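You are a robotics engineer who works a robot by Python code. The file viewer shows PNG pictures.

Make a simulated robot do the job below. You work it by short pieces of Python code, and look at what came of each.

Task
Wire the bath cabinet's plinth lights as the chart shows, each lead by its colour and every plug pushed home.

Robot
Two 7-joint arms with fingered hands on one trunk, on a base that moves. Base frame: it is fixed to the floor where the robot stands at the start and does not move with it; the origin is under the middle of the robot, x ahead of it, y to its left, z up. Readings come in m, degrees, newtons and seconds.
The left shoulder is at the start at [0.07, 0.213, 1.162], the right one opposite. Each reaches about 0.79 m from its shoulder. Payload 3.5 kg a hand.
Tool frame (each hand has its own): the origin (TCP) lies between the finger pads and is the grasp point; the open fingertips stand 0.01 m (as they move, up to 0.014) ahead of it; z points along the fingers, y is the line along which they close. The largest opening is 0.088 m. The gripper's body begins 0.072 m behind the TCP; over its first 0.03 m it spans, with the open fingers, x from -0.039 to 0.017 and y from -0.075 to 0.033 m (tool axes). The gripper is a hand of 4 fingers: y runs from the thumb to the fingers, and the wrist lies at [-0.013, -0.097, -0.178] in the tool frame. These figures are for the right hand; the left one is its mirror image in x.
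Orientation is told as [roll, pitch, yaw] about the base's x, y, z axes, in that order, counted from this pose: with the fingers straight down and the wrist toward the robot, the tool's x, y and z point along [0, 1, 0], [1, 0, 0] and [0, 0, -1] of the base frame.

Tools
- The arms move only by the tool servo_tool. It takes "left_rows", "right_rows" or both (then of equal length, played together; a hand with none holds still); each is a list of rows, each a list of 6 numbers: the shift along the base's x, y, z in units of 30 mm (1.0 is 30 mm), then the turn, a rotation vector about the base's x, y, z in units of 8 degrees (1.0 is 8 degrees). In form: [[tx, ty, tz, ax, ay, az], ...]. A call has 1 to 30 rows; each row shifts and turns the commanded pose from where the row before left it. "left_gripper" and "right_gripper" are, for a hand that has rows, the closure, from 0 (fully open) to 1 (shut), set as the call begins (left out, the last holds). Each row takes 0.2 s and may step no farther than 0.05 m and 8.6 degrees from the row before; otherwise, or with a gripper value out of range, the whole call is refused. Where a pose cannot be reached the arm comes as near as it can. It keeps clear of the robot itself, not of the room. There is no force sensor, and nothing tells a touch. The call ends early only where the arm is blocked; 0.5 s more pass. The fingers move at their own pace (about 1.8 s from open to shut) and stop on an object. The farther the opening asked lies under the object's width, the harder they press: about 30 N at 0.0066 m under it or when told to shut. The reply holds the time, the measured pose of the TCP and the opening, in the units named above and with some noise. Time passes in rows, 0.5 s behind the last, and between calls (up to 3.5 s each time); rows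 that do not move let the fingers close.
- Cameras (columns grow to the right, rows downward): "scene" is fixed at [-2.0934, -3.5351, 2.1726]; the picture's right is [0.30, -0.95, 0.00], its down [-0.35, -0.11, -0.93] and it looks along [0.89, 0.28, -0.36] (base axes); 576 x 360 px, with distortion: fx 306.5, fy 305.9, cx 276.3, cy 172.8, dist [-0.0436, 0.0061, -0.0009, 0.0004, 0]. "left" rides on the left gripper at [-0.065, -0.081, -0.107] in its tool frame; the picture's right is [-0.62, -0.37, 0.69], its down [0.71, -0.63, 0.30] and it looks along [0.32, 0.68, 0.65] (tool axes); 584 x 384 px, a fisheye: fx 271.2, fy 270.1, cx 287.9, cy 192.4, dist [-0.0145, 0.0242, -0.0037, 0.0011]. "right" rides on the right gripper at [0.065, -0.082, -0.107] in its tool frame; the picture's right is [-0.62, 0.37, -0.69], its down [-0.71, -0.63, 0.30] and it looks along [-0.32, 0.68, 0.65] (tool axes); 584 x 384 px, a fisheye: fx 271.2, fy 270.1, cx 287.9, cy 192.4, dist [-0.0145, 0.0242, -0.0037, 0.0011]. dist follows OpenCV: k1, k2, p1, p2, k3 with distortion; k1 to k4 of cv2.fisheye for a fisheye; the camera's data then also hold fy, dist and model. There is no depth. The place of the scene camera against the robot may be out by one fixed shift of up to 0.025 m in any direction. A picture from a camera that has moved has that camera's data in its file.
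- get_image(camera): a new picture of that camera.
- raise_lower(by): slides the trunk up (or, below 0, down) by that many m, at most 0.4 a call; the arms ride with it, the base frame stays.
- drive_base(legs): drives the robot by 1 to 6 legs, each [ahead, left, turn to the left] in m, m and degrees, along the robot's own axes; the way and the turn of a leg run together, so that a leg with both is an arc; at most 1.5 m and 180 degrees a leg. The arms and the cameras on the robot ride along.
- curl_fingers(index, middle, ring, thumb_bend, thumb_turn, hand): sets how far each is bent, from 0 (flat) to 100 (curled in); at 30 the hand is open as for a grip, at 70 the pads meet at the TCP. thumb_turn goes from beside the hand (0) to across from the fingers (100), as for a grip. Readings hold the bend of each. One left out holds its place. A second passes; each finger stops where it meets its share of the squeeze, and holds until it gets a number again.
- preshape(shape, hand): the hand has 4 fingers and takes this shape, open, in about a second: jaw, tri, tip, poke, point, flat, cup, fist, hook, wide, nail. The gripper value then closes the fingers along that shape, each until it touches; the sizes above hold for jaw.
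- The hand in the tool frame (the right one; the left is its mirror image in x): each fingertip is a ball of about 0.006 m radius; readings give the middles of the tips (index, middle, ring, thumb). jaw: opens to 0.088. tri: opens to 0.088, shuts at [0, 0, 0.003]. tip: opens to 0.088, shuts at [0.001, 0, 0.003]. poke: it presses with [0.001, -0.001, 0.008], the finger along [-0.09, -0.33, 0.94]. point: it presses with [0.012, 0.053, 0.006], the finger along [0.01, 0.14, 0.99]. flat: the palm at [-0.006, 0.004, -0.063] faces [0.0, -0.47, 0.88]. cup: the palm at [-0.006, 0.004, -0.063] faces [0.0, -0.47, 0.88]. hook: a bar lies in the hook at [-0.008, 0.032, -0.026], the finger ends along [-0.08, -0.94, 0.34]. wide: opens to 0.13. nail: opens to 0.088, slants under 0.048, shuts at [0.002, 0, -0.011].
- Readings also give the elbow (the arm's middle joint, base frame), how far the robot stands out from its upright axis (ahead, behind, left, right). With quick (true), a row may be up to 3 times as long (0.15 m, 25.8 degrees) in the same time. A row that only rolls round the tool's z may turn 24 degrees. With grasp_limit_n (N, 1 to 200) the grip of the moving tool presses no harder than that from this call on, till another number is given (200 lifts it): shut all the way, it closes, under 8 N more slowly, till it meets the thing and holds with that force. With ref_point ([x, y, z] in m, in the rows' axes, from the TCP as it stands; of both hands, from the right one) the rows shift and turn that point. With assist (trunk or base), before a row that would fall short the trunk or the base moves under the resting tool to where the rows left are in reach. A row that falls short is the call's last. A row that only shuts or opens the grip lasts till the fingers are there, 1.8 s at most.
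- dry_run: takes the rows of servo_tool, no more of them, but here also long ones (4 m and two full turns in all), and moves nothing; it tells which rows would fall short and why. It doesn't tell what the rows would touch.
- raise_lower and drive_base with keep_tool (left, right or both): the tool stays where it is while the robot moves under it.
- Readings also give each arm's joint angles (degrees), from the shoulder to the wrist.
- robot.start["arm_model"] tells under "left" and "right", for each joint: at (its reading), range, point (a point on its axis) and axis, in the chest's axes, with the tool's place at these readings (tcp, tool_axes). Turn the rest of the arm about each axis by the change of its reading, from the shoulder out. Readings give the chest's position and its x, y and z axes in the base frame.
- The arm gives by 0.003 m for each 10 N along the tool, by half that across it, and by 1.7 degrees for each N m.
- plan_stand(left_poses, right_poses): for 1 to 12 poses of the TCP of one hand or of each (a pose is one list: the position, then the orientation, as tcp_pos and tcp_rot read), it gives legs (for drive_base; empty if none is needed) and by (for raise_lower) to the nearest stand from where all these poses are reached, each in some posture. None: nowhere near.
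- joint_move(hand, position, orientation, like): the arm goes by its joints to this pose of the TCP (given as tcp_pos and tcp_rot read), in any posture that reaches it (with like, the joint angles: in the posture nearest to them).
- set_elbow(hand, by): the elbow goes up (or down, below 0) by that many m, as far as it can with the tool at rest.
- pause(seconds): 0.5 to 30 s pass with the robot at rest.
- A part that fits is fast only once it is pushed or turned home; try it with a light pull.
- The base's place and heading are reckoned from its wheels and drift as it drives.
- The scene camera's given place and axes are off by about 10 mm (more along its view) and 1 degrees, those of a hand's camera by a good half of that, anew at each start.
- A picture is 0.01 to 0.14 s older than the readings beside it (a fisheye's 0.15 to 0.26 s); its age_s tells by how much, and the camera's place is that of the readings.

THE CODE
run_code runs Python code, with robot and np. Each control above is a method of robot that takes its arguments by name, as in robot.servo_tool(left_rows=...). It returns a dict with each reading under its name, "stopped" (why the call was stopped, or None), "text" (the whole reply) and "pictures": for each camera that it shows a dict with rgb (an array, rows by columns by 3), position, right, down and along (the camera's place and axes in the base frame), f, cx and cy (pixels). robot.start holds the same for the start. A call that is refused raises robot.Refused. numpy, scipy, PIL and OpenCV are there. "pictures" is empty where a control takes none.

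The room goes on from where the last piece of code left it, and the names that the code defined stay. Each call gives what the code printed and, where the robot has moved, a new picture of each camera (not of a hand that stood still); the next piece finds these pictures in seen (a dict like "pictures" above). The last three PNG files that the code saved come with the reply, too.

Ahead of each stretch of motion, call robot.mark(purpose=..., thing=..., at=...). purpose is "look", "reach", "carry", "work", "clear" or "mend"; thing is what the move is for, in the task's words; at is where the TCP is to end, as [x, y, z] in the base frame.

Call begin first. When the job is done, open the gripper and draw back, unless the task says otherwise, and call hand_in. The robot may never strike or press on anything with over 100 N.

Request:
begin()

```text
The code runs in /workdir/runs/start0.
time: 0.0
left_tcp_pos: [0.5621, 0.0202, 1.1361]
left_tcp_rot: [0.1, 0.0, 0.0]
left_width: 0.0876
left_shape: jaw
left_bend: [30.0, 30.0, 30.0, 30.0, 97.0]
left_fingertips: [[-0.0048, 0.0493, 0.0024], [0.0093, 0.0499, 0.004], [0.0236, 0.0499, -0.0001], [-0.0001, -0.0506, 0.0011]]
left_joint angles: [144.6, 1.5, 50.2, 85.1, 52.0, -20.6, -5.7]
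left_elbow: [0.2568, 0.1959, 1.3913]
right_tcp_pos: [0.3835, -0.4125, 1.0741]
right_tcp_rot: [0.0, 0.0, -0.1]
right_width: 0.0873
right_shape: jaw
right_bend: [30.0, 30.0, 30.0, 30.0, 97.0]
right_fingertips: [[0.0047, 0.0485, 0.0023], [-0.0095, 0.0497, 0.0033], [-0.0222, 0.0501, -0.0003], [0.0001, -0.0503, 0.001]]
right_joint angles: [149.9, -3.4, -72.7, 125.1, -64.2, -9.9, -30.4]
right_elbow: [0.2218, -0.2244, 1.4141]
trunk travel left (down, up): [-0.725, 0.115]
robot x, y, heading: [0.001, 0.0035, 0.0]
stands out: [0.626, 0.265, 0.278, 0.474]
chest position: [0.0038, -0.0011, 1.1629]
chest axes: [[1.0, 0.0, -0.0028], [0.0, 1.0, 0.001], [0.0028, -0.001, 1.0]]
at 0 s; pictures: scene, right, left
```

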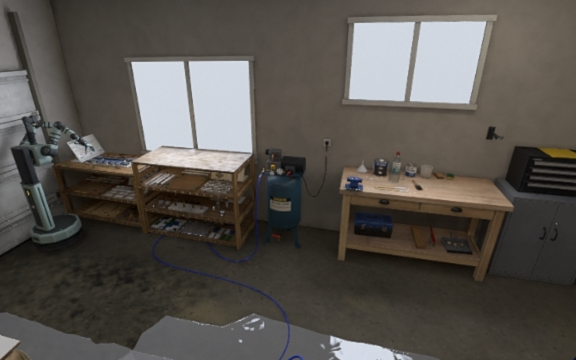

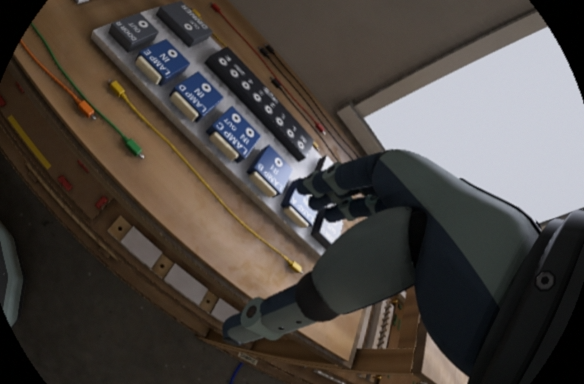

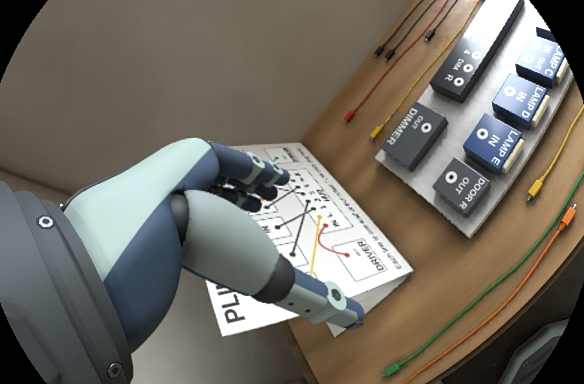

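```python
import numpy as np, cv2, os
from PIL import Image
print(robot.start.keys())
for k,p in robot.start['pictures'].items():
    print(k,{a:b for a,b in p.items() if a!='rgb'})
print(robot.start['arm_model'])
def save(rgb,name,s=2,crop=None):
    im=Image.fromarray(np.asarray(rgb).astype(np.uint8))
    if crop: im=im.crop(crop)
    im=im.resize((int(im.width*s),int(im.height*s)),Image.LANCZOS); im.save(name)
P=robot.start['pictures']
save(P['scene']['rgb'],'s.png',6,(0,90,200,260))
save(P['right']['rgb'],'r.png',2.5)
save(P['left']['rgb'],'l.png',2.5)
```

```text
dict_keys(['stopped', 'text', 'time', 'left_tcp_pos', 'left_tcp_rot', 'left_width', 'left_shape', 'left_bend', 'left_fingertips', 'left_joint angles', 'left_elbow', 'right_tcp_pos', 'right_tcp_rot', 'right_width', 'right_shape', 'right_bend', 'right_fingertips', 'right_joint angles', 'right_elbow', 'trunk travel left (down, up)', 'robot x, y, heading', 'stands out', 'chest position', 'chest axes', 'pictures', 'arm_model'])
scene {'position': array([-2.0934, -3.5351,  2.1726]), 'right': array([ 0.3015, -0.9535,  0.    ]), 'down': array([-0.347 , -0.1097, -0.9314]), 'along': array([ 0.8881,  0.2808, -0.3639]), 'f': 306.5, 'cx': 276.3, 'cy': 172.8, 'fy': 305.9, 'dist': array([-0.0436,  0.0061, -0.0009,  0.0004,  0.    ]), 'model': 'radial', 'age_s': 0.048}
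right {'position': array([ 0.3005, -0.3481,  1.1826]), 'right': array([ 0.3692, -0.6215,  0.691 ]), 'down': array([-0.6312, -0.7135, -0.3043]), 'along': array([ 0.6821, -0.3239, -0.6557]), 'f': 271.2, 'cx': 287.9, 'cy': 192.4, 'fy': 270.1, 'dist': array([-0.0145,  0.0242, -0.0037,  0.0011]), 'model': 'fisheye', 'age_s': 0.229}
left {'position': array([ 0.4797, -0.046 ,  1.2441]), 'right': array([-0.3673, -0.6192, -0.694 ]), 'down': array([-0.6307,  0.7142, -0.3033]), 'along': array([ 0.6835,  0.3263, -0.6529]), 'f': 271.2, 'cx': 287.9, 'cy': 192.4, 'fy': 270.1, 'dist': array([-0.0145,  0.0242, -0.0037,  0.0011]), 'model': 'fisheye', 'age_s': 0.23}
{'left': {'at': [144.61, 1.52, 50.22, 85.09, 52.02, -20.56, -5.65], 'range': [[-66.0, 170.0], [-23.0, 147.0], [-147.0, 147.0], [2.0, 144.0], [-84.0, 84.0], [-115.0, 115.0], [-172.0, 172.0]], 'point': [[0.0667, 0.1466, 0.0002], [0.0667, 0.2141, 0.0001], [0.1178, 0.2165, 0.0724], [0.2524, 0.1999, 0.2309], [0.3966, 0.0334, 0.1932], [0.4577, 0.0359, 0.1546], [0.491, 0.0358, 0.1108]], 'axis': [[0.0, -1.0, 0.001], [-0.8168, 0.0006, 0.5769], [-0.5767, -0.0273, -0.8165], [0.618, 0.6391, -0.4578], [0.5288, 0.093, 0.8436], [0.0783, -0.9951, 0.0606], [-0.6056, 0.0008, 0.7958]], 'slides': [False, False, False, False, False, False, False], 'tcp': [0.5554, 0.0231, -0.0228], 'tool_axes': [[0.0001, 1.0, -0.001], [1.0, -0.0001, 0.0047], [0.0047, -0.001, -1.0]]}, 'right': {'at': [149.93, -3.41, -72.74, 125.06, -64.24, -9.94, -30.43], 'range': [[-66.0, 170.0], [-23.0, 147.0], [-147.0, 147.0], [2.0, 144.0], [-84.0, 84.0], [-115.0, 115.0], [-172.0, 172.0]], 'point': [[0.0667, -0.1442, 0.0005], [0.0667, -0.2117, 0.0006], [0.1108, -0.2064, 0.0772], [0.2219, -0.2215, 0.253], [0.2268, -0.4165, 0.144], [0.2785, -0.4229, 0.0939], [0.3118, -0.4229, 0.0501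]], 'axis': [[0.0, -1.0, 0.001], [0.8668, -0.0005, -0.4987], [0.4978, 0.0604, 0.8652], [0.819, 0.2956, -0.4918], [-0.5715, 0.4983, -0.6521], [-0.4031, -0.8625, -0.3058], [0.6055, -0.0008, -0.7959]], 'slides': [False, False, False, False, False, False, False], 'tcp': [0.3762, -0.4104, -0.0835], 'tool_axes': [[-0.0001, 1.0, -0.001], [1.0, 0.0001, 0.0046], [0.0046, -0.001, -1.0]]}}
at 0 s; pictures: s.png, r.png, l.png
```

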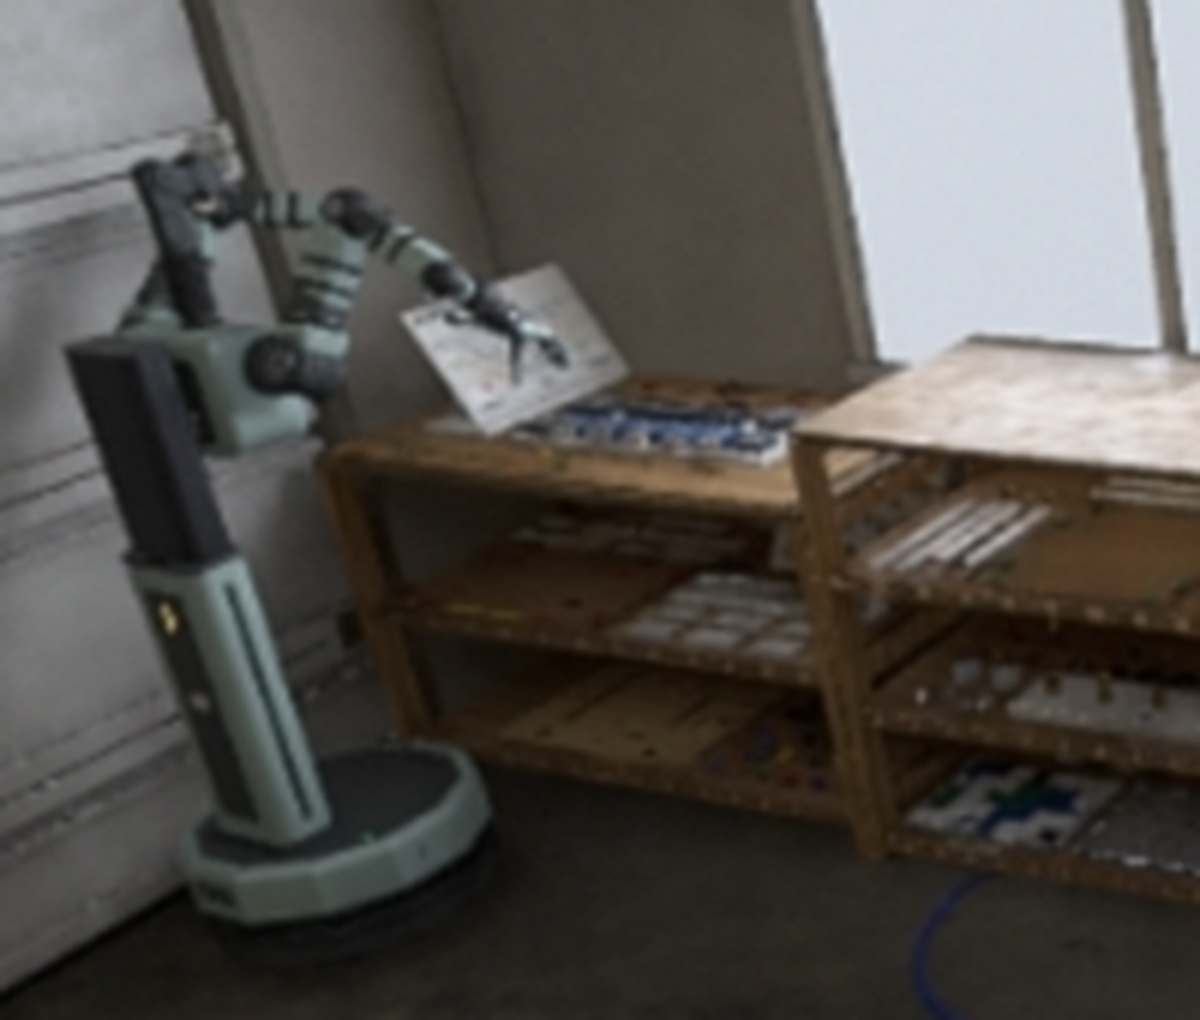

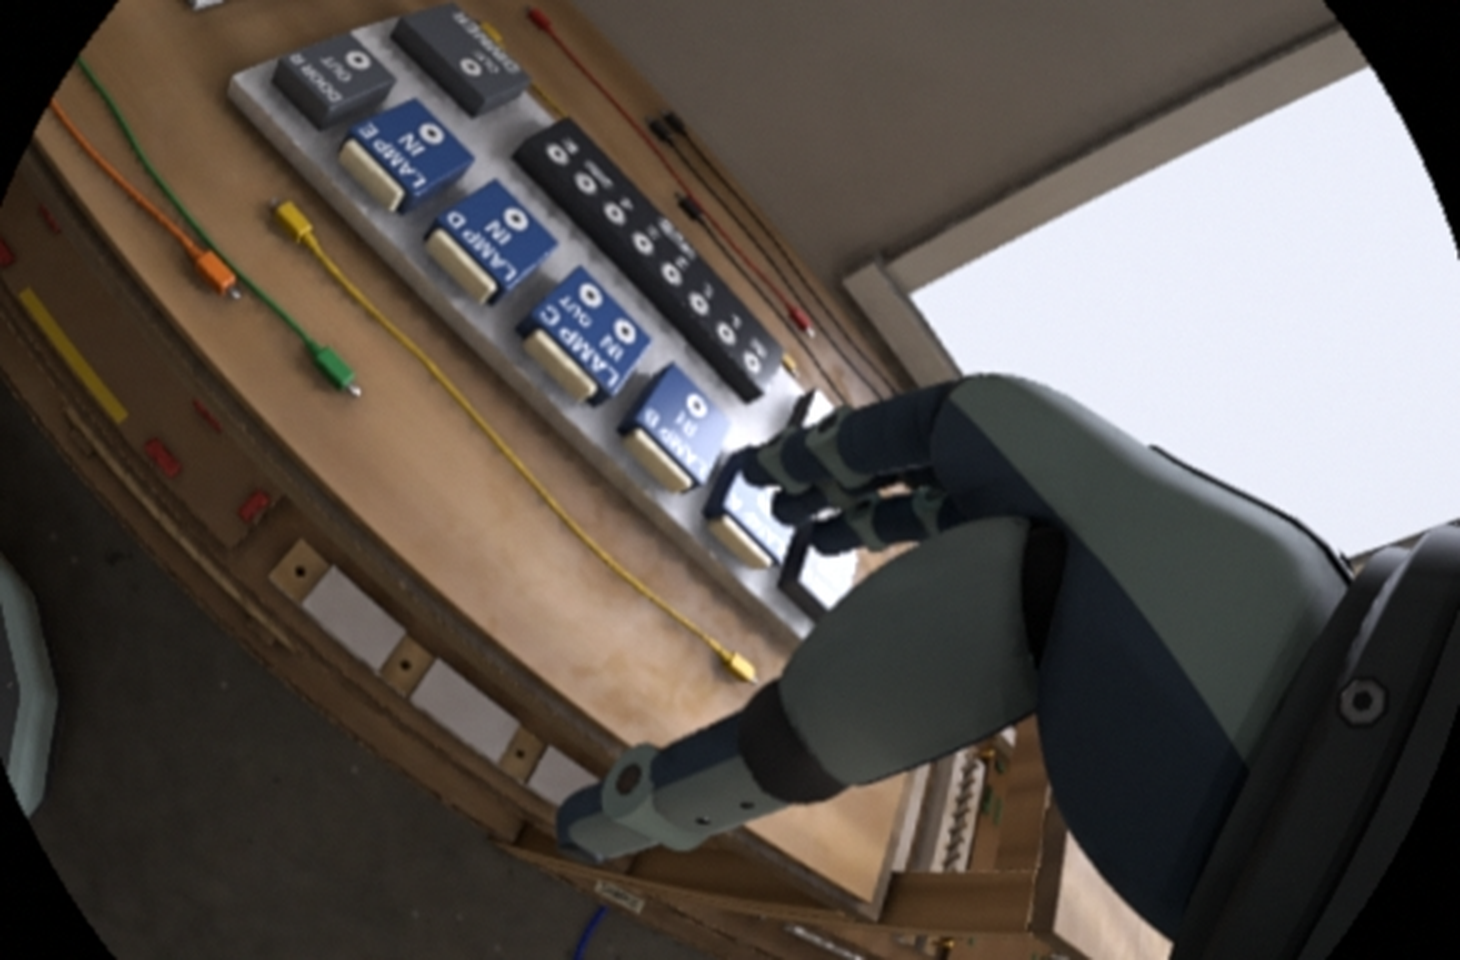

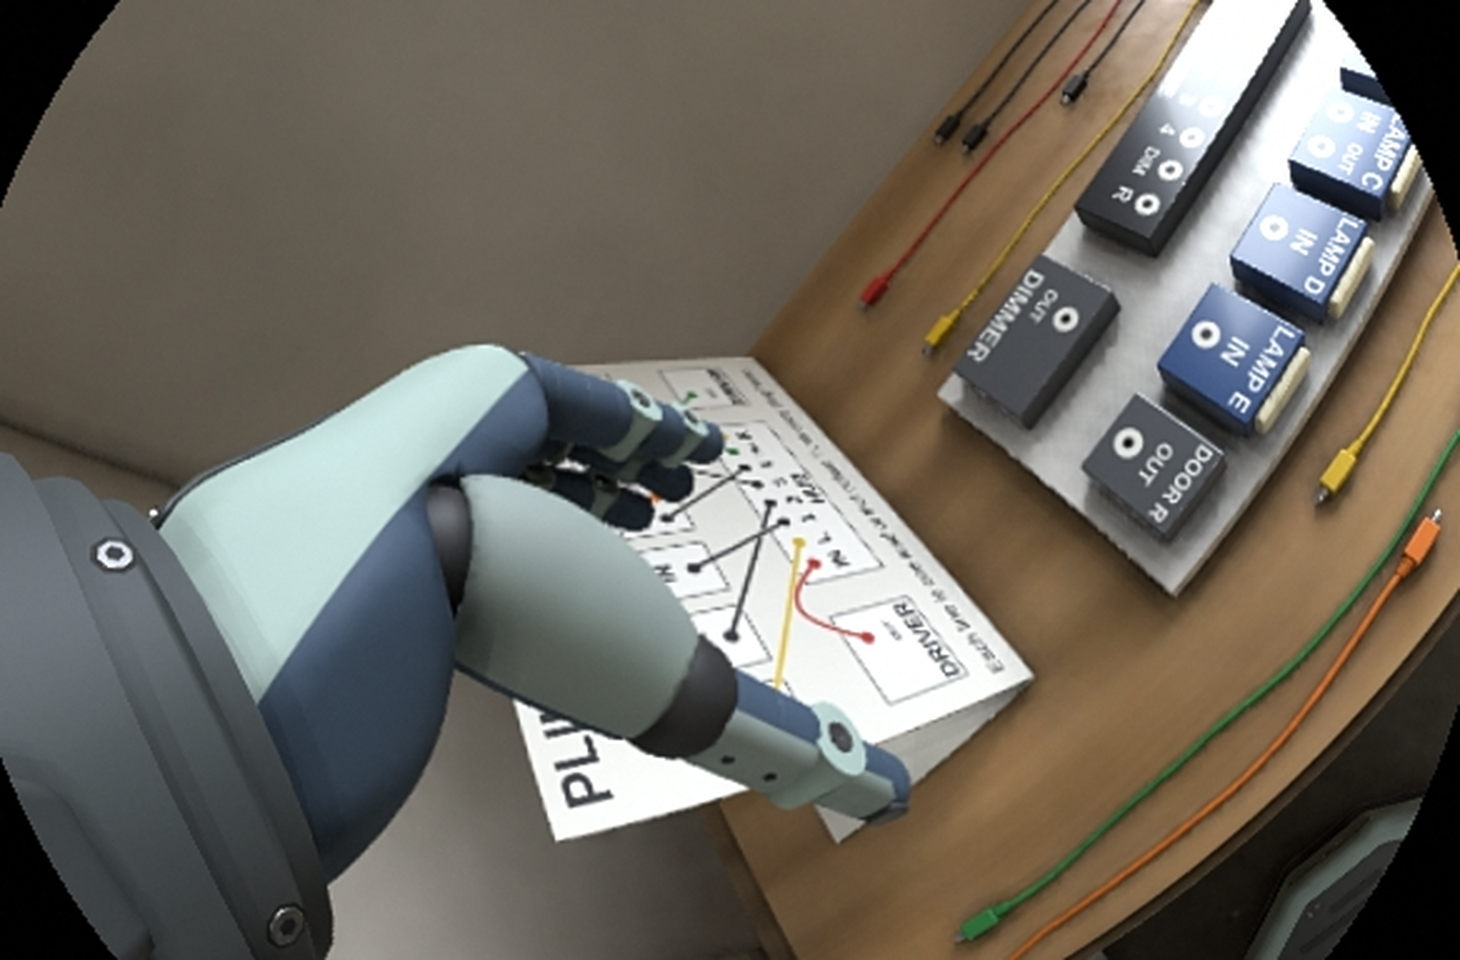

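```python
from scipy.spatial.transform import Rotation as Rot
from scipy.optimize import least_squares
def camR(p): return np.array([p['right'],p['down'],p['along']]).T
def proj(p,X):
    X=np.asarray(X,float); sh=X.shape[:-1]; X=X.reshape(-1,3)
    c=(X-p['position'])@camR(p)
    if p['model']=='fisheye':
        r=np.hypot(c[:,0],c[:,1]); th=np.arctan2(r,c[:,2]); k=p['dist']
        td=th*(1+k[0]*th**2+k[1]*th**4+k[2]*th**6+k[3]*th**8)
        s=td/np.maximum(r,1e-9)
        u=p['f']*c[:,0]*s+p['cx']; v=p['fy']*c[:,1]*s+p['cy']
    else:
        x=c[:,0]/c[:,2]; y=c[:,1]/c[:,2]; k1,k2,p1,p2,k3=p['dist']; r2=x*x+y*y
        d=1+k1*r2+k2*r2**2+k3*r2**3
        u=p['f']*(x*d+2*p1*x*y+p2*(r2+2*x*x))+p['cx']; v=p['fy']*(y*d+p1*(r2+2*y*y)+2*p2*x*y)+p['cy']
    return np.stack([u,v],-1).reshape(sh+(2,))
def ray(p,uv):
    x=(uv[0]-p['cx'])/p['f']; y=(uv[1]-p['cy'])/p['fy']
    if p['model']=='fisheye':
        td=np.hypot(x,y); th=td; k=p['dist']
        for i in range(20): th=td/(1+k[0]*th**2+k[1]*th**4+k[2]*th**6+k[3]*th**8)
        c=np.array([x/max(td,1e-9)*np.sin(th),y/max(td,1e-9)*np.sin(th),np.cos(th)])
    else:
        K=np.array([[p['f'],0,p['cx']],[0,p['fy'],p['cy']],[0,0,1]])
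        q=cv2.undistortPoints(np.array([[uv]],float),K,np.array(p['dist']))[0,0]; c=np.array([q[0],q[1],1]); c/=np.linalg.norm(c)
    d=camR(p)@c
    return d/np.linalg.norm(d)
def onz(p,uv,z):
    d=ray(p,uv); o=np.array(p['position']); return o+d*(z-o[2])/d[2]
def tri(obs):
    A=np.zeros((3,3));b=np.zeros(3)
    for p,uv in obs:
        d=ray(p,uv);M=np.eye(3)-np.outer(d,d);A+=M;b+=M@p['position']
    X=np.linalg.solve(A,b)
    return X,[np.round(proj(p,X)-uv,1) for p,uv in obs]
np.set_printoptions(precision=4,suppress=True)
L0,R0=P['left'],P['right']
def f(u,v,s=2.5): return np.array([(u+.5)/s-.5,(v+.5)/s-.5])
pts={'doorR':((1128,442),(357,60)),'E':((1206,333),(431,134)),'D':((1273,228),(515,218)),'Cout':((1322,147),(590,296)),'dimmer':((1065,319),(472,68)),'hubR':((1147,204),(557,153)),'hubDIM':((1169,169),(585,183)),'hub4':((1191,136),(614,213)),'yplug':((1340,469),(293,220)),'oplug':((1422,540),(214,271)),'corner':((1176,590),(232,80)),'red':((875,292),(540,19))}
for k,(a,b) in pts.items(): print(k,*tri([(L0,f(*a)),(R0,f(*b))]))
def ortho(p,z,x0,x1,y0,y1,res=0.0007):
    xs=np.arange(x1,x0,-res); ys=np.arange(y1,y0,-res)
    X=np.stack(np.broadcast_arrays(xs[:,None],ys[None,:],z),-1)
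    uv=proj(p,X).astype(np.float32)
    return cv2.remap(np.asarray(p['rgb']).astype(np.uint8),uv[...,0],uv[...,1],cv2.INTER_CUBIC)
```

```text
doorR [ 0.6421 -0.0965  0.8597] [array([0.3, 0.9]), array([ 0.8, -0.1])]
E [ 0.6493 -0.1809  0.86  ] [array([0.3, 1.1]), array([ 1. , -0.2])]
D [ 0.6571 -0.2689  0.8601] [array([0.4, 1.1]), array([ 1. , -0.2])]
Cout [ 0.6629 -0.3466  0.8597] [array([0.3, 0.9]), array([ 0.9, -0.2])]
dimmer [ 0.7372 -0.1341  0.8572] [array([0.1, 0.2]), array([ 0.2, -0. ])]
hubR [ 0.7436 -0.2385  0.8601] [array([0.2, 0.7]), array([ 0.6, -0.1])]
hubDIM [ 0.7475 -0.2726  0.8594] [array([0.4, 1.1]), array([ 1. , -0.2])]
hub4 [ 0.75   -0.3068  0.8599] [array([0.4, 1.1]), array([ 1. , -0.2])]
yplug [ 0.5395 -0.178   0.826 ] [array([0.4, 1.4]), array([ 1.3, -0.2])]
oplug [ 0.4749 -0.1809  0.8257] [array([0.4, 1.7]), array([ 1.6, -0.2])]
corner [ 0.5647 -0.0569  0.8342] [array([0.1, 0.7]), array([ 0.6, -0.1])]
red [ 0.9399 -0.0653  0.816 ] [array([-0.2, -0.5]), array([-0.4,  0.1])]
at 0 s; pictures: none, as the robot has not moved
```

```python
def grid(img,x1,y1,res,step=0.1):
    img=img.copy(); H,W=img.shape[:2]
    for x in np.arange(np.ceil((x1-H*res)/step)*step,x1,step):
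        r=int((x1-x)/res); cv2.line(img,(0,r),(12,r),(0,255,255),1); cv2.putText(img,'%.2f'%x,(14,r+4),0,0.45,(0,255,255),1)
    for y in np.arange(np.ceil((y1-W*res)/step)*step,y1,step):
        c=int((y1-y)/res); cv2.line(img,(c,0),(c,12),(0,255,255),1); cv2.putText(img,'%.2f'%y,(c-15,26),0,0.45,(0,255,255),1)
    return img
for n,p in (('l',L0),('r',R0)):
    Image.fromarray(grid(ortho(p,0.824,0.33,1.12,-0.95,0.4,0.0009),1.12,0.4,0.0009)).save(n+'o.png')
```

```text
at 0 s; pictures: lo.png, ro.png
```

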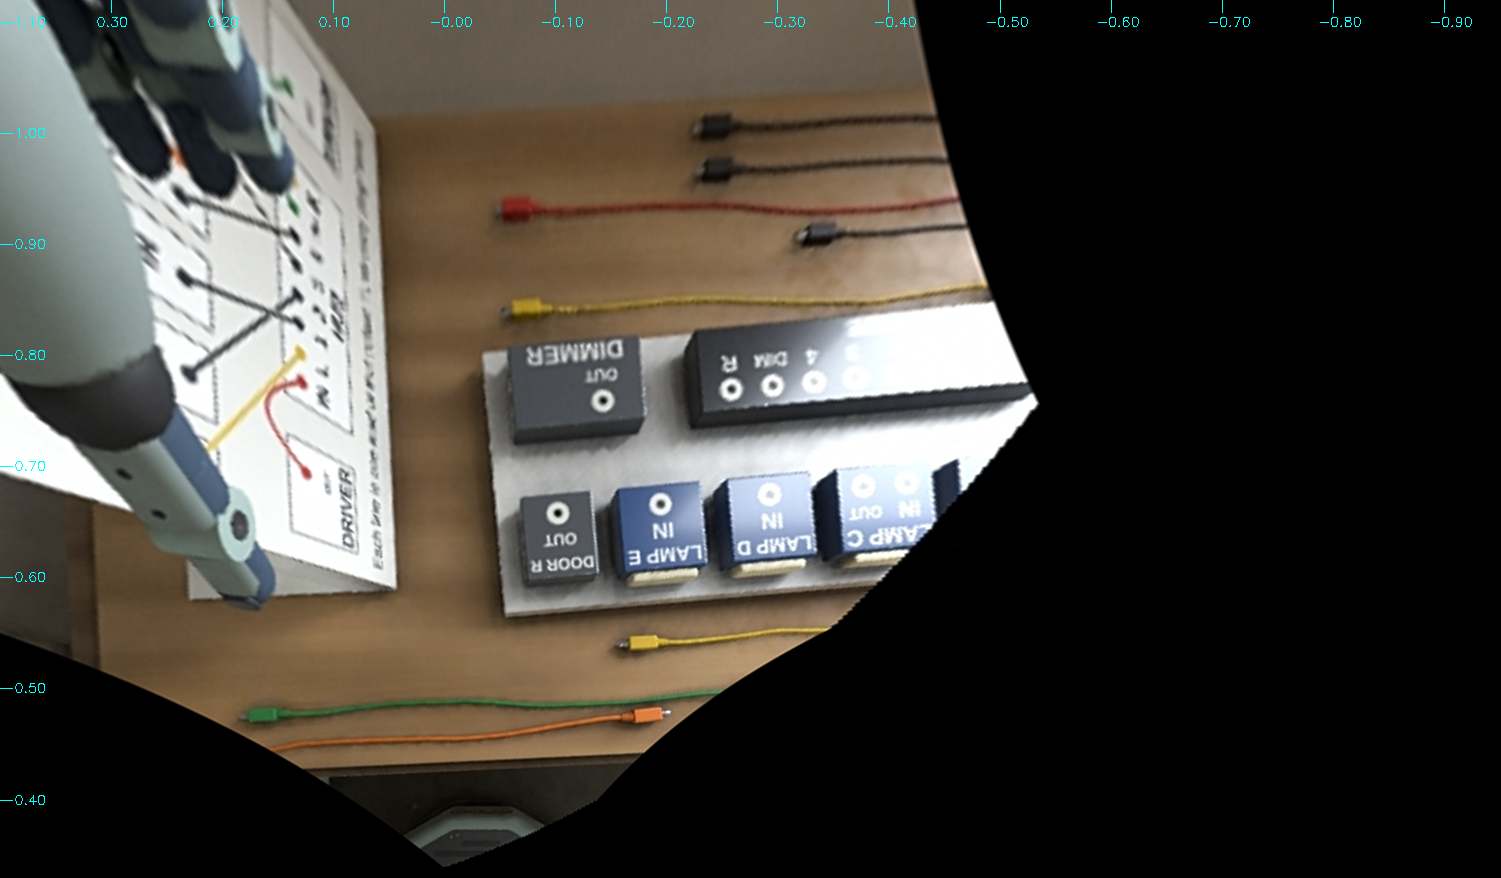

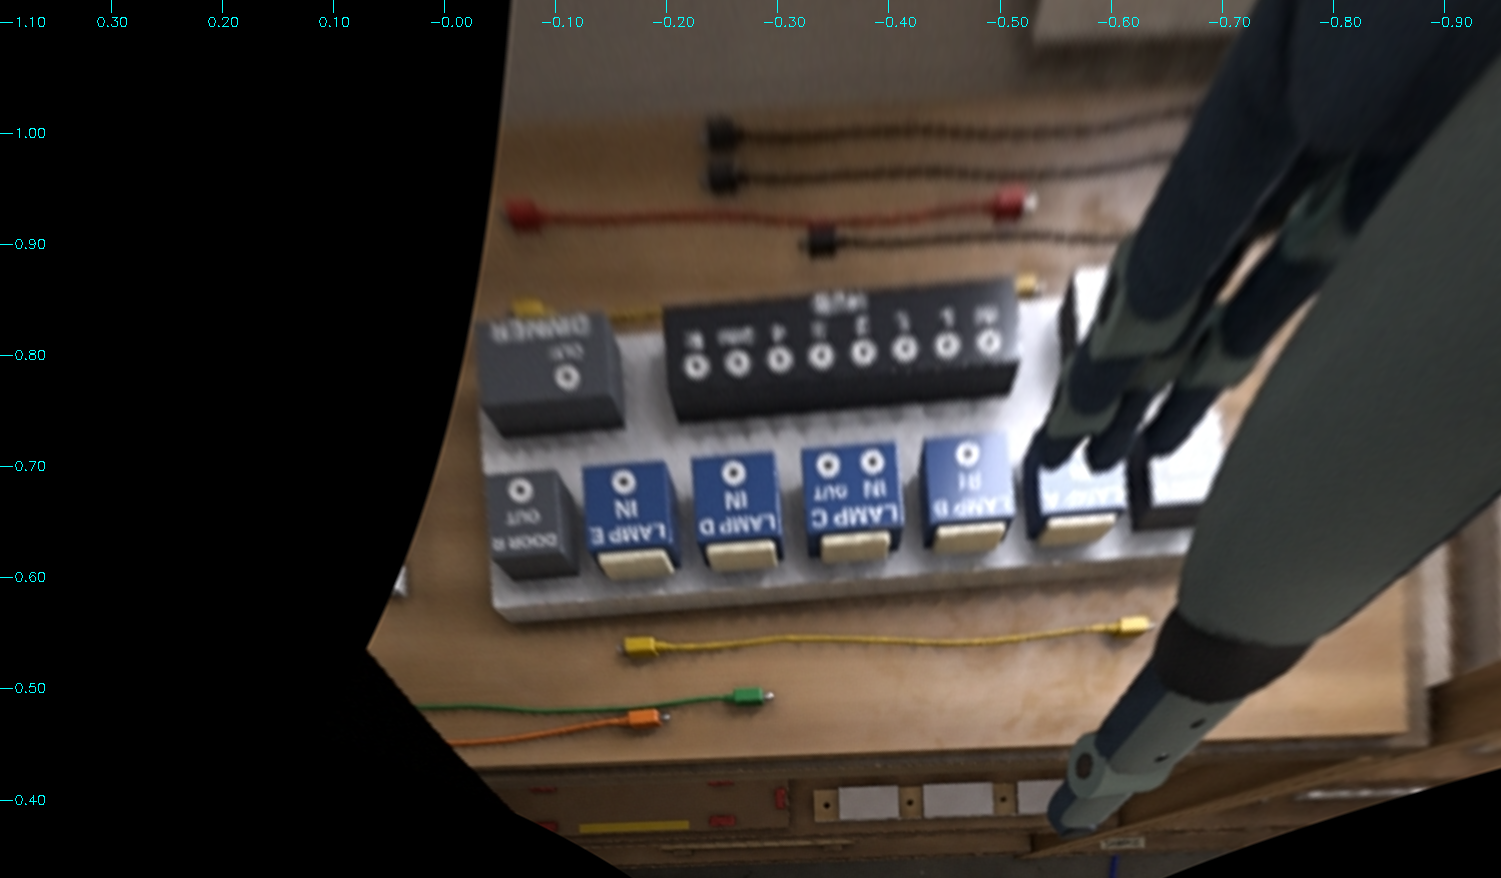

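```python
AM=robot.start['arm_model']
RD=np.array([[0,1,0],[1,0,0],[0,0,-1.]]).T
def rpy2R(r): return Rot.from_euler('xyz',r,degrees=True).as_matrix()@RD
def R2rpy(R): return Rot.from_matrix(R@RD.T).as_euler('xyz',degrees=True)
def rx(a): return Rot.from_euler('x',a,degrees=True).as_matrix()
def ry(a): return Rot.from_euler('y',a,degrees=True).as_matrix()
def rz(a): return Rot.from_euler('z',a,degrees=True).as_matrix()
def fk(h,q,full=False):
    m=AM[h]; R=np.eye(3); t=np.zeros(3); pts=[]; axs=[]
    for i in range(7):
        a=np.array(m['axis'][i]); a=a/np.linalg.norm(a); p=np.array(m['point'][i])
        pts.append(R@p+t); axs.append(R@a)
        Ri=Rot.from_rotvec(a*np.radians(q[i]-m['at'][i])).as_matrix()
        t=R@(p-Ri@p)+t; R=R@Ri
    P=R@np.array(m['tcp'])+t; Rt=R@np.array(m['tool_axes']).T
    return (P,Rt,np.array(pts),np.array(axs)) if full else (P,Rt)
def ik(h,P,R,chest,q0=None,margin=3,n=1,yaw=0):
    m=AM[h]; rg=np.array(m['range']); lo=rg[:,0]+margin; hi=rg[:,1]-margin
    Pc=rz(-yaw)@(np.array(P)-chest); Rc=rz(-yaw)@R
    best=None; rng=np.random.default_rng(0)
    for k in range(n):
        qs=np.clip(np.array(m['at'] if q0 is None else q0,float),lo+.1,hi-.1) if k==0 else lo+(hi-lo)*rng.random(7)
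        def res(q):
            p,r=fk(h,q); return np.r_[(p-Pc)*1000,Rot.from_matrix(r@Rc.T).as_rotvec()*200,(q-qs)*0.002]
        def jac(q):
            p,r,pts,axs=fk(h,q,True); d=np.pi/180
            return np.vstack([np.cross(axs,p-pts).T*1000*d,axs.T*200*d,np.eye(7)*0.002])
        s=least_squares(res,qs,jac,bounds=(lo,hi),max_nfev=60)
        e=np.linalg.norm(s.fun[:6])
        if best is None or e<best[0]-0.05: best=(e,s.x)
        if e<0.3: break
    return best
import time
t0=time.time()
for pitch in (0,15,30,45):
  for roll in (30,45):
    out=[]
    for X in (0.70,0.74,0.78,0.82,0.86):
        b=min(ik('right',[X,-0.2,0.825],ry(-pitch)@rx(roll)@RD,np.array([0,0,cz]),n=2)[0] for cz in (0.9,1.0))
        out.append(round(b,1))
    print(pitch,roll,out)
print(time.time()-t0)
for pose in ([1.0,-0.24,0.825,45,0,0],[1.0,-0.24,0.825,45,-30,0],[0.93,-0.065,0.825,45,0,0],[0.475,0.165,0.825,45,0,0]):
    print(robot.plan_stand(right_poses=[pose]))
```

```text
0 30 [np.float64(0.0), np.float64(0.0), np.float64(23.6), np.float64(53.9), np.float64(85.2)]
0 45 [np.float64(0.0), np.float64(0.0), np.float64(27.7), np.float64(56.8), np.float64(87.0)]
15 30 [np.float64(0.0), np.float64(0.0), np.float64(0.0), np.float64(28.8), np.float64(60.4)]
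15 45 [np.float64(0.0), np.float64(0.0), np.float64(7.9), np.float64(37.7), np.float64(68.7)]
30 30 [np.float64(0.0), np.float64(0.0), np.float64(0.0), np.float64(8.4), np.float64(41.4)]
30 45 [np.float64(0.0), np.float64(0.0), np.float64(0.0), np.float64(24.8), np.float64(56.5)]
45 30 [np.float64(0.0), np.float64(0.0), np.float64(0.0), np.float64(0.0), np.float64(31.1)]
45 45 [np.float64(0.0), np.float64(0.0), np.float64(0.0), np.float64(20.3), np.float64(52.1)]
6.341191291809082
{'stopped': None, 'text': 'legs: [[0.15, -0.3, 0.0], [0.0, 0.0, 60.0]]\nby: -0.2', 'legs': [[0.15, -0.3, 0.0], [0.0, 0.0, 60.0]], 'by': -0.2, 'pictures': {}}
{'stopped': None, 'text': 'legs: [[0.15, -0.3, 0.0], [0.0, 0.0, 60.0]]\nby: -0.3', 'legs': [[0.15, -0.3, 0.0], [0.0, 0.0, 60.0]], 'by': -0.3, 'pictures': {}}
{'stopped': None, 'text': 'legs: [[0.15, -0.3, 0.0], [0.0, 0.0, 60.0]]\nby: -0.2', 'legs': [[0.15, -0.3, 0.0], [0.0, 0.0, 60.0]], 'by': -0.2, 'pictures': {}}
{'stopped': None, 'text': 'legs: []\nby: 0.0', 'legs': [], 'by': 0.0, 'pictures': {}}
at 0 s; pictures: scene
```

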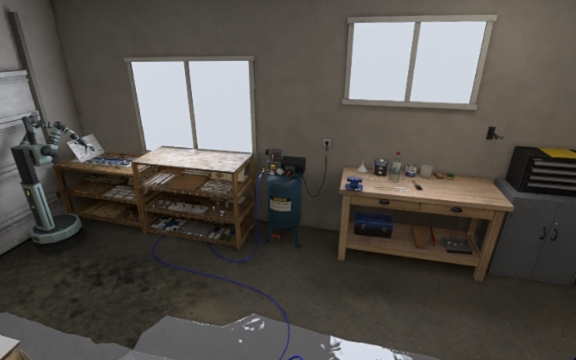

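```python
S0=P['scene']
def fs(u,v): return f(u,v,6)+np.array([0,90])
print('chart top near',tri([(L0,f(557,840)),(S0,fs(402,317))]))
print('chart bot near',tri([(L0,f(1033,680)),(S0,fs(487,437))]))
print('chart bot far',tri([(L0,f(752,358)),(S0,fs(632,375))]))
print('shelf corner',tri([(R0,f(1030,930)),(S0,fs(795,432))]))
for z in (0.95,1.0,1.05): print(z,onz(S0,fs(795,432),z),onz(S0,fs(975,337),z),onz(R0,f(1030,930),z))
for uv in ((880,915),(700,810),(500,655),(200,370),(40,150)): print(onz(R0,f(*uv),0.818))
for uv in ((1400,800),(1340,830),(1280,885),(1255,955)): print([onz(L0,f(*uv),z)[:2] for z in (0.15,0.25)])
print('base',[onz(R0,f(*uv),0.2)[:2] for uv in ((5,570),(50,650),(55,720),(35,810))])
```

```text
chart top near (array([0.5228, 0.0122, 1.1861]), [array([ 30.8, -48.1]), array([-1.8, -0.5])])
chart bot near (array([0.6109, 0.0087, 0.8771]), [array([ -1.4, -31.1]), array([-3.8,  0.9])])
chart bot far (array([1.063 , 0.0526, 0.8413]), [array([-11. , -17.3]), array([-2.3,  3.2])])
shelf corner (array([ 0.4984, -0.9722,  0.9874]), [array([ 21.5, -10.8]), array([-1.8,  4.4])])
0.95 [ 0.7167 -0.7973  0.95  ] [ 1.4111 -0.7159  0.95  ] [ 0.4642 -0.9434  0.95  ]
1.0 [ 0.6018 -0.9093  1.    ] [ 1.2678 -0.8312  1.    ] [ 0.429  -0.8154  1.    ]
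1.05 [ 0.4868 -1.0213  1.05  ] [ 1.1245 -0.9465  1.05  ] [ 0.3938 -0.6875  1.05  ]
[ 0.459  -0.8967  0.818 ]
[ 0.4461 -0.644   0.818 ]
[ 0.443  -0.4613  0.818 ]
[ 0.4311 -0.2231  0.818 ]
[ 0.4302 -0.0328  0.818 ]
[array([ 0.233 , -0.1334]), array([ 0.2555, -0.1254])]
[array([ 0.2602, -0.0425]), array([ 0.2803, -0.0428])]
[array([0.2523, 0.0698]), array([0.2731, 0.0592])]
[array([0.1845, 0.1543]), array([0.2115, 0.136 ])]
base [array([ 0.2512, -0.0396]), array([ 0.2275, -0.1559]), array([ 0.1675, -0.2187]), array([ 0.0607, -0.2677])]
at 0 s; pictures: none, as the robot has not moved
```

```python
def show(r,keys=None):
    for k,v in r.items():
        if k in ('pictures','text','arm_model'): continue
        if keys is None or any(s in k for s in keys): print(k,v)
robot.mark(purpose='reach',thing='leads behind the board',at=[0.48,-0.80,1.074])
r=robot.drive_base(legs=[[0.10,-0.39,0]])
show(r,['stopped','tcp','robot','chest'])
L1=robot.get_image(camera='left')['pictures']['left']; R1=robot.get_image(camera='right')['pictures']['right']
for n,p in (('l',L1),('r',R1)):
    Image.fromarray(grid(ortho(p,0.824,0.33,1.12,-0.95,0.2,0.0008),1.12,0.2,0.0008)).save(n+'o.png')
```

```text
stopped None
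left_tcp_pos [0.6586, -0.3757, 1.1353]
left_tcp_rot [0.2, 0.2, -0.9]
right_tcp_pos [0.4725, -0.8078, 1.0744]
right_tcp_rot [0.2, 0.1, -0.8]
robot x, y, heading [0.091, -0.3913, -0.7]
chest position [0.0996, -0.3897, 1.1624]
chest axes [[0.9999, -0.0146, -0.003], [0.0146, 0.9999, 0.0019], [0.003, -0.0019, 1.0]]
at 3 s; pictures: scene, right, left, lo.png, ro.png
```

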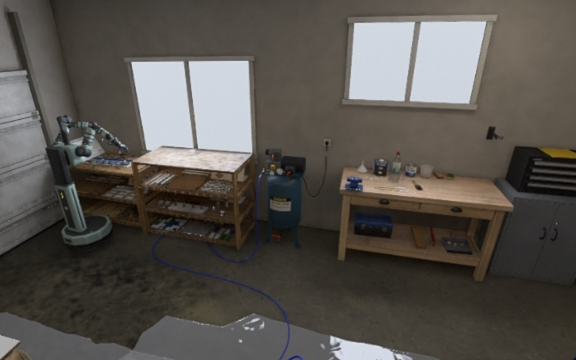

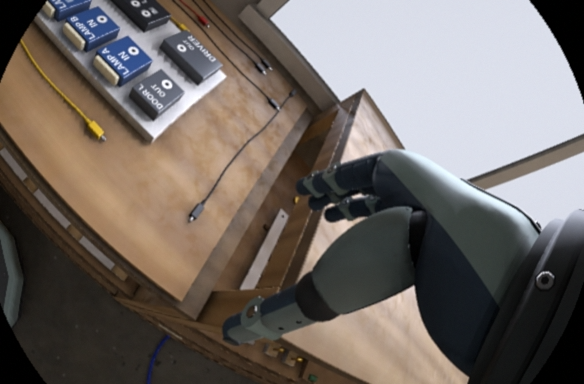

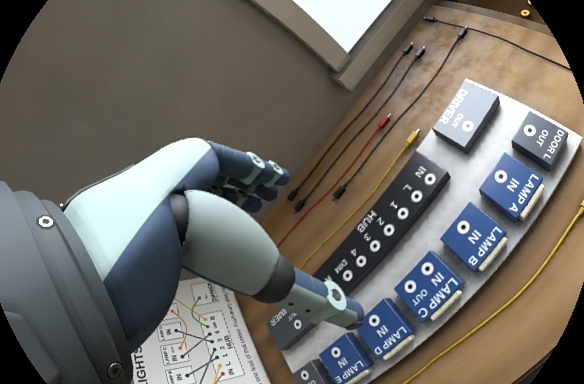

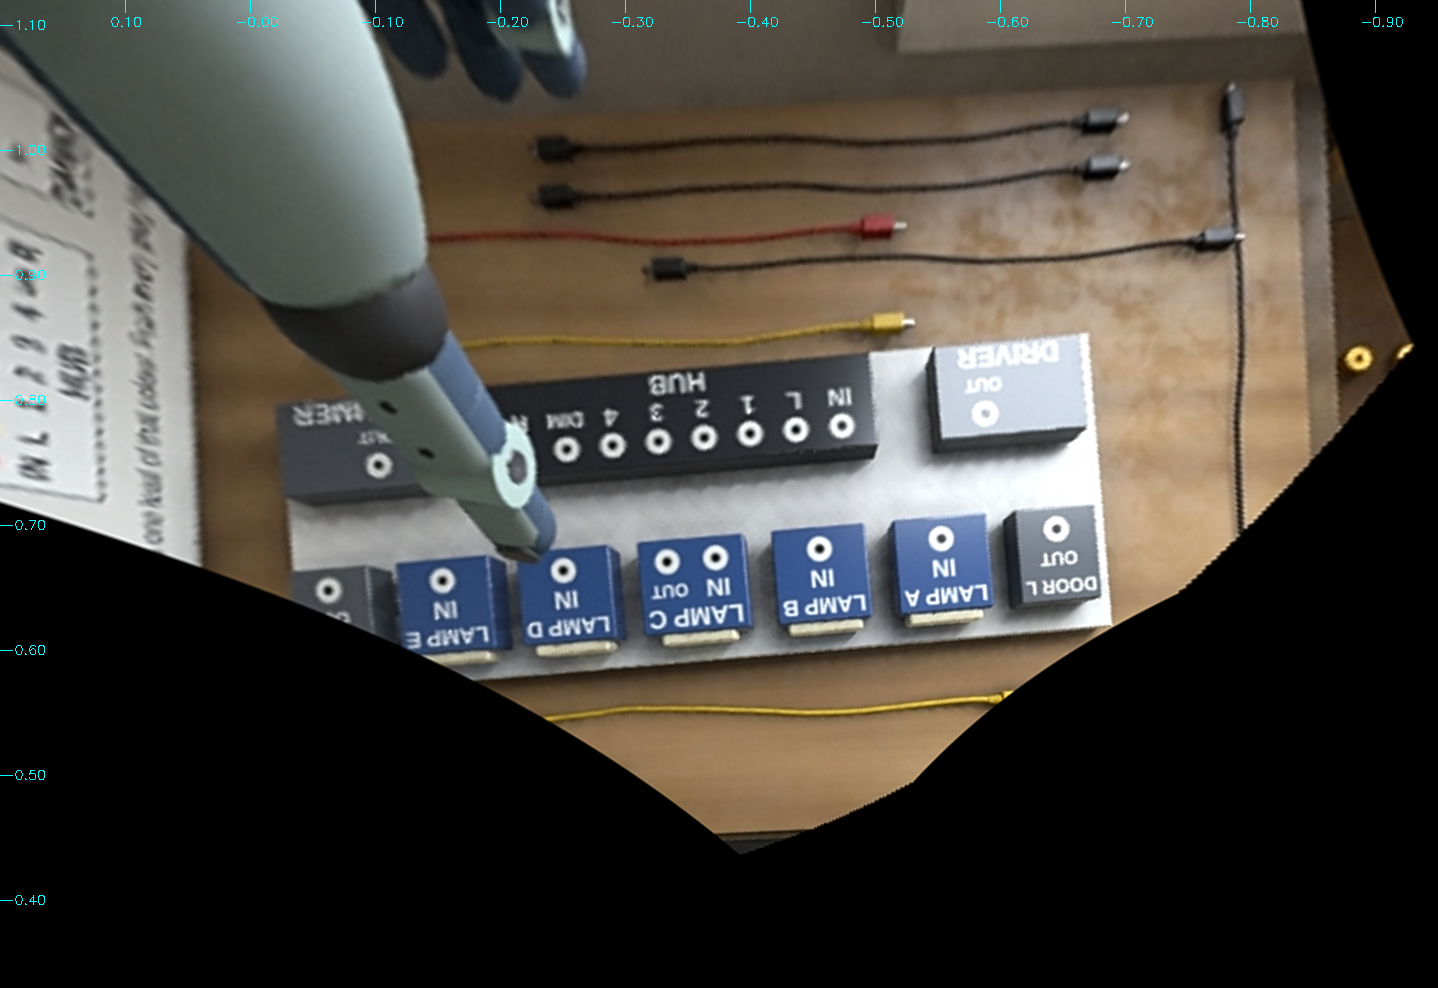

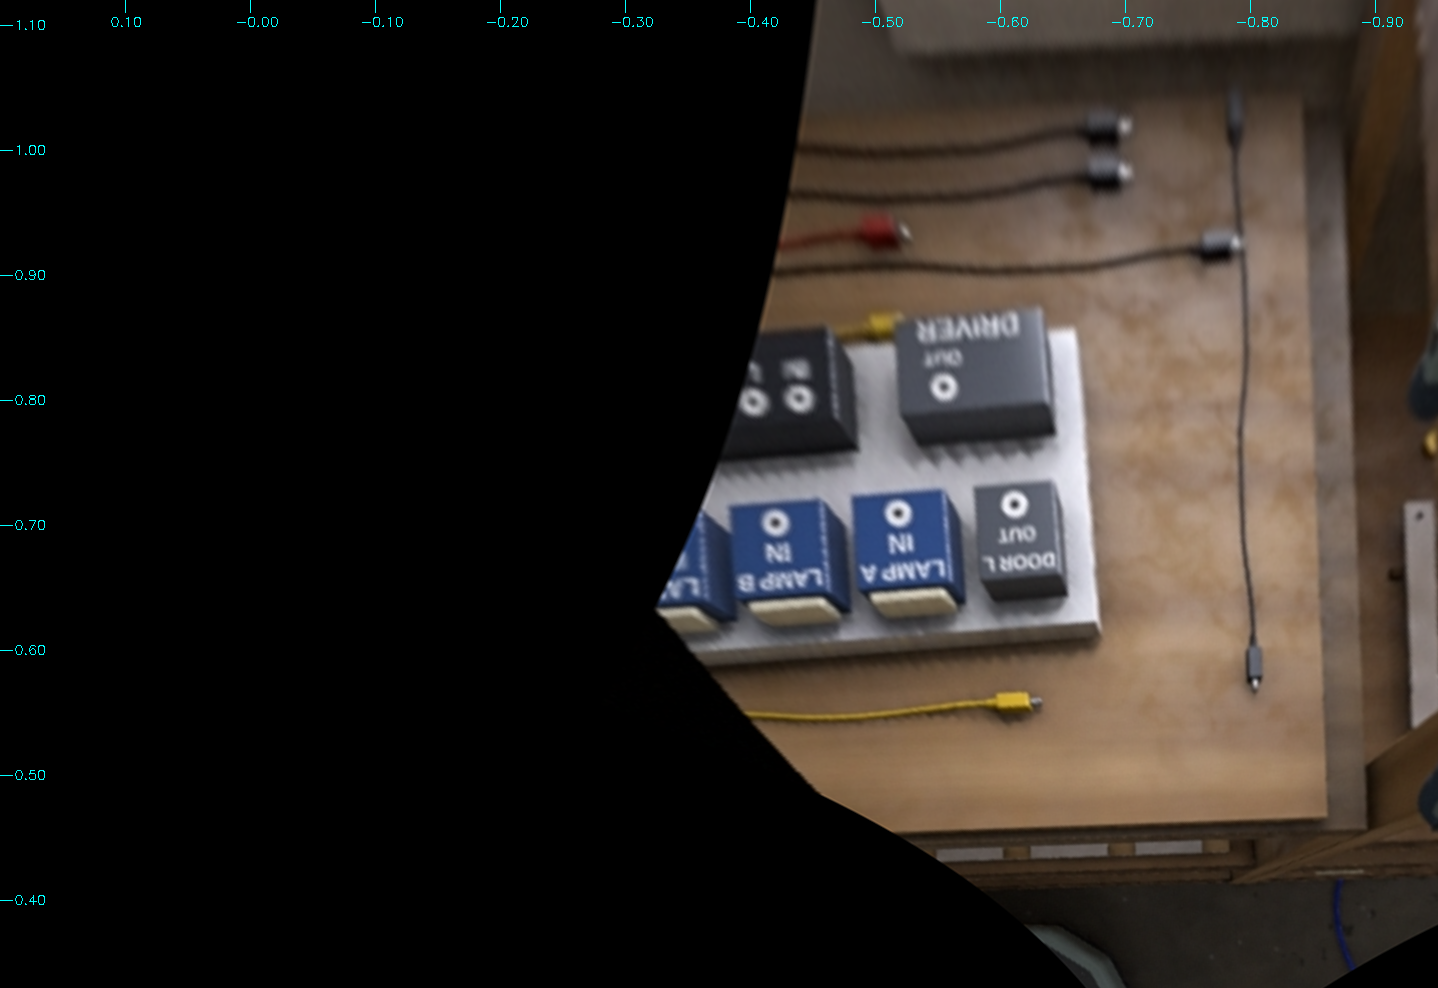

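```python
def shot(cam,n=4):
    ps=[robot.get_image(camera=cam)['pictures'][cam] for i in range(n)]
    p=dict(ps[-1]); p['rgb']=np.mean([np.asarray(q['rgb'],float) for q in ps],0)
    for k in ('position','right','down','along'): p[k]=np.mean([q[k] for q in ps],0)
    U,_,Vt=np.linalg.svd(camR(p)); M=U@Vt; p['right'],p['down'],p['along']=M.T
    p['spread']=np.std([q['position'] for q in ps],0)
    return p
L1=shot('left',8); R1=shot('right',8); print(L1['spread'],R1['spread'])
def view(p,target,fov_w,size=900,up=(0,0,1),aspect=1.0,gain=1.0,gamma=1.0):
    o=np.array(p['position']); d=np.array(target)-o; dist=np.linalg.norm(d); d/=dist
    rt=np.cross(d,up); rt/=np.linalg.norm(rt); dn=np.cross(d,rt)
    W=int(size*aspect); s=fov_w/size
    a=(np.arange(W)-W/2)*s; b=(np.arange(size)-size/2)*s
    X=np.array(target)+a[None,:,None]*rt+b[:,None,None]*dn
    uv=proj(p,X).astype(np.float32)
    im=cv2.remap(np.asarray(p['rgb'],np.float32),uv[...,0],uv[...,1],cv2.INTER_CUBIC)
    return np.clip(255*(np.clip(im*gain,0,255)/255)**gamma,0,255).astype(np.uint8)
Image.fromarray(view(L1,[0.82,0.13,0.92],0.36,900,aspect=1.5)).save('c1.png')
Image.fromarray(view(L0,[0.80,0.13,0.92],0.36,900,aspect=1.5)).save('c0.png')
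```

```text
[0. 0. 0.] [0. 0. 0.]
at 3 s; pictures: c1.png, c0.png
```

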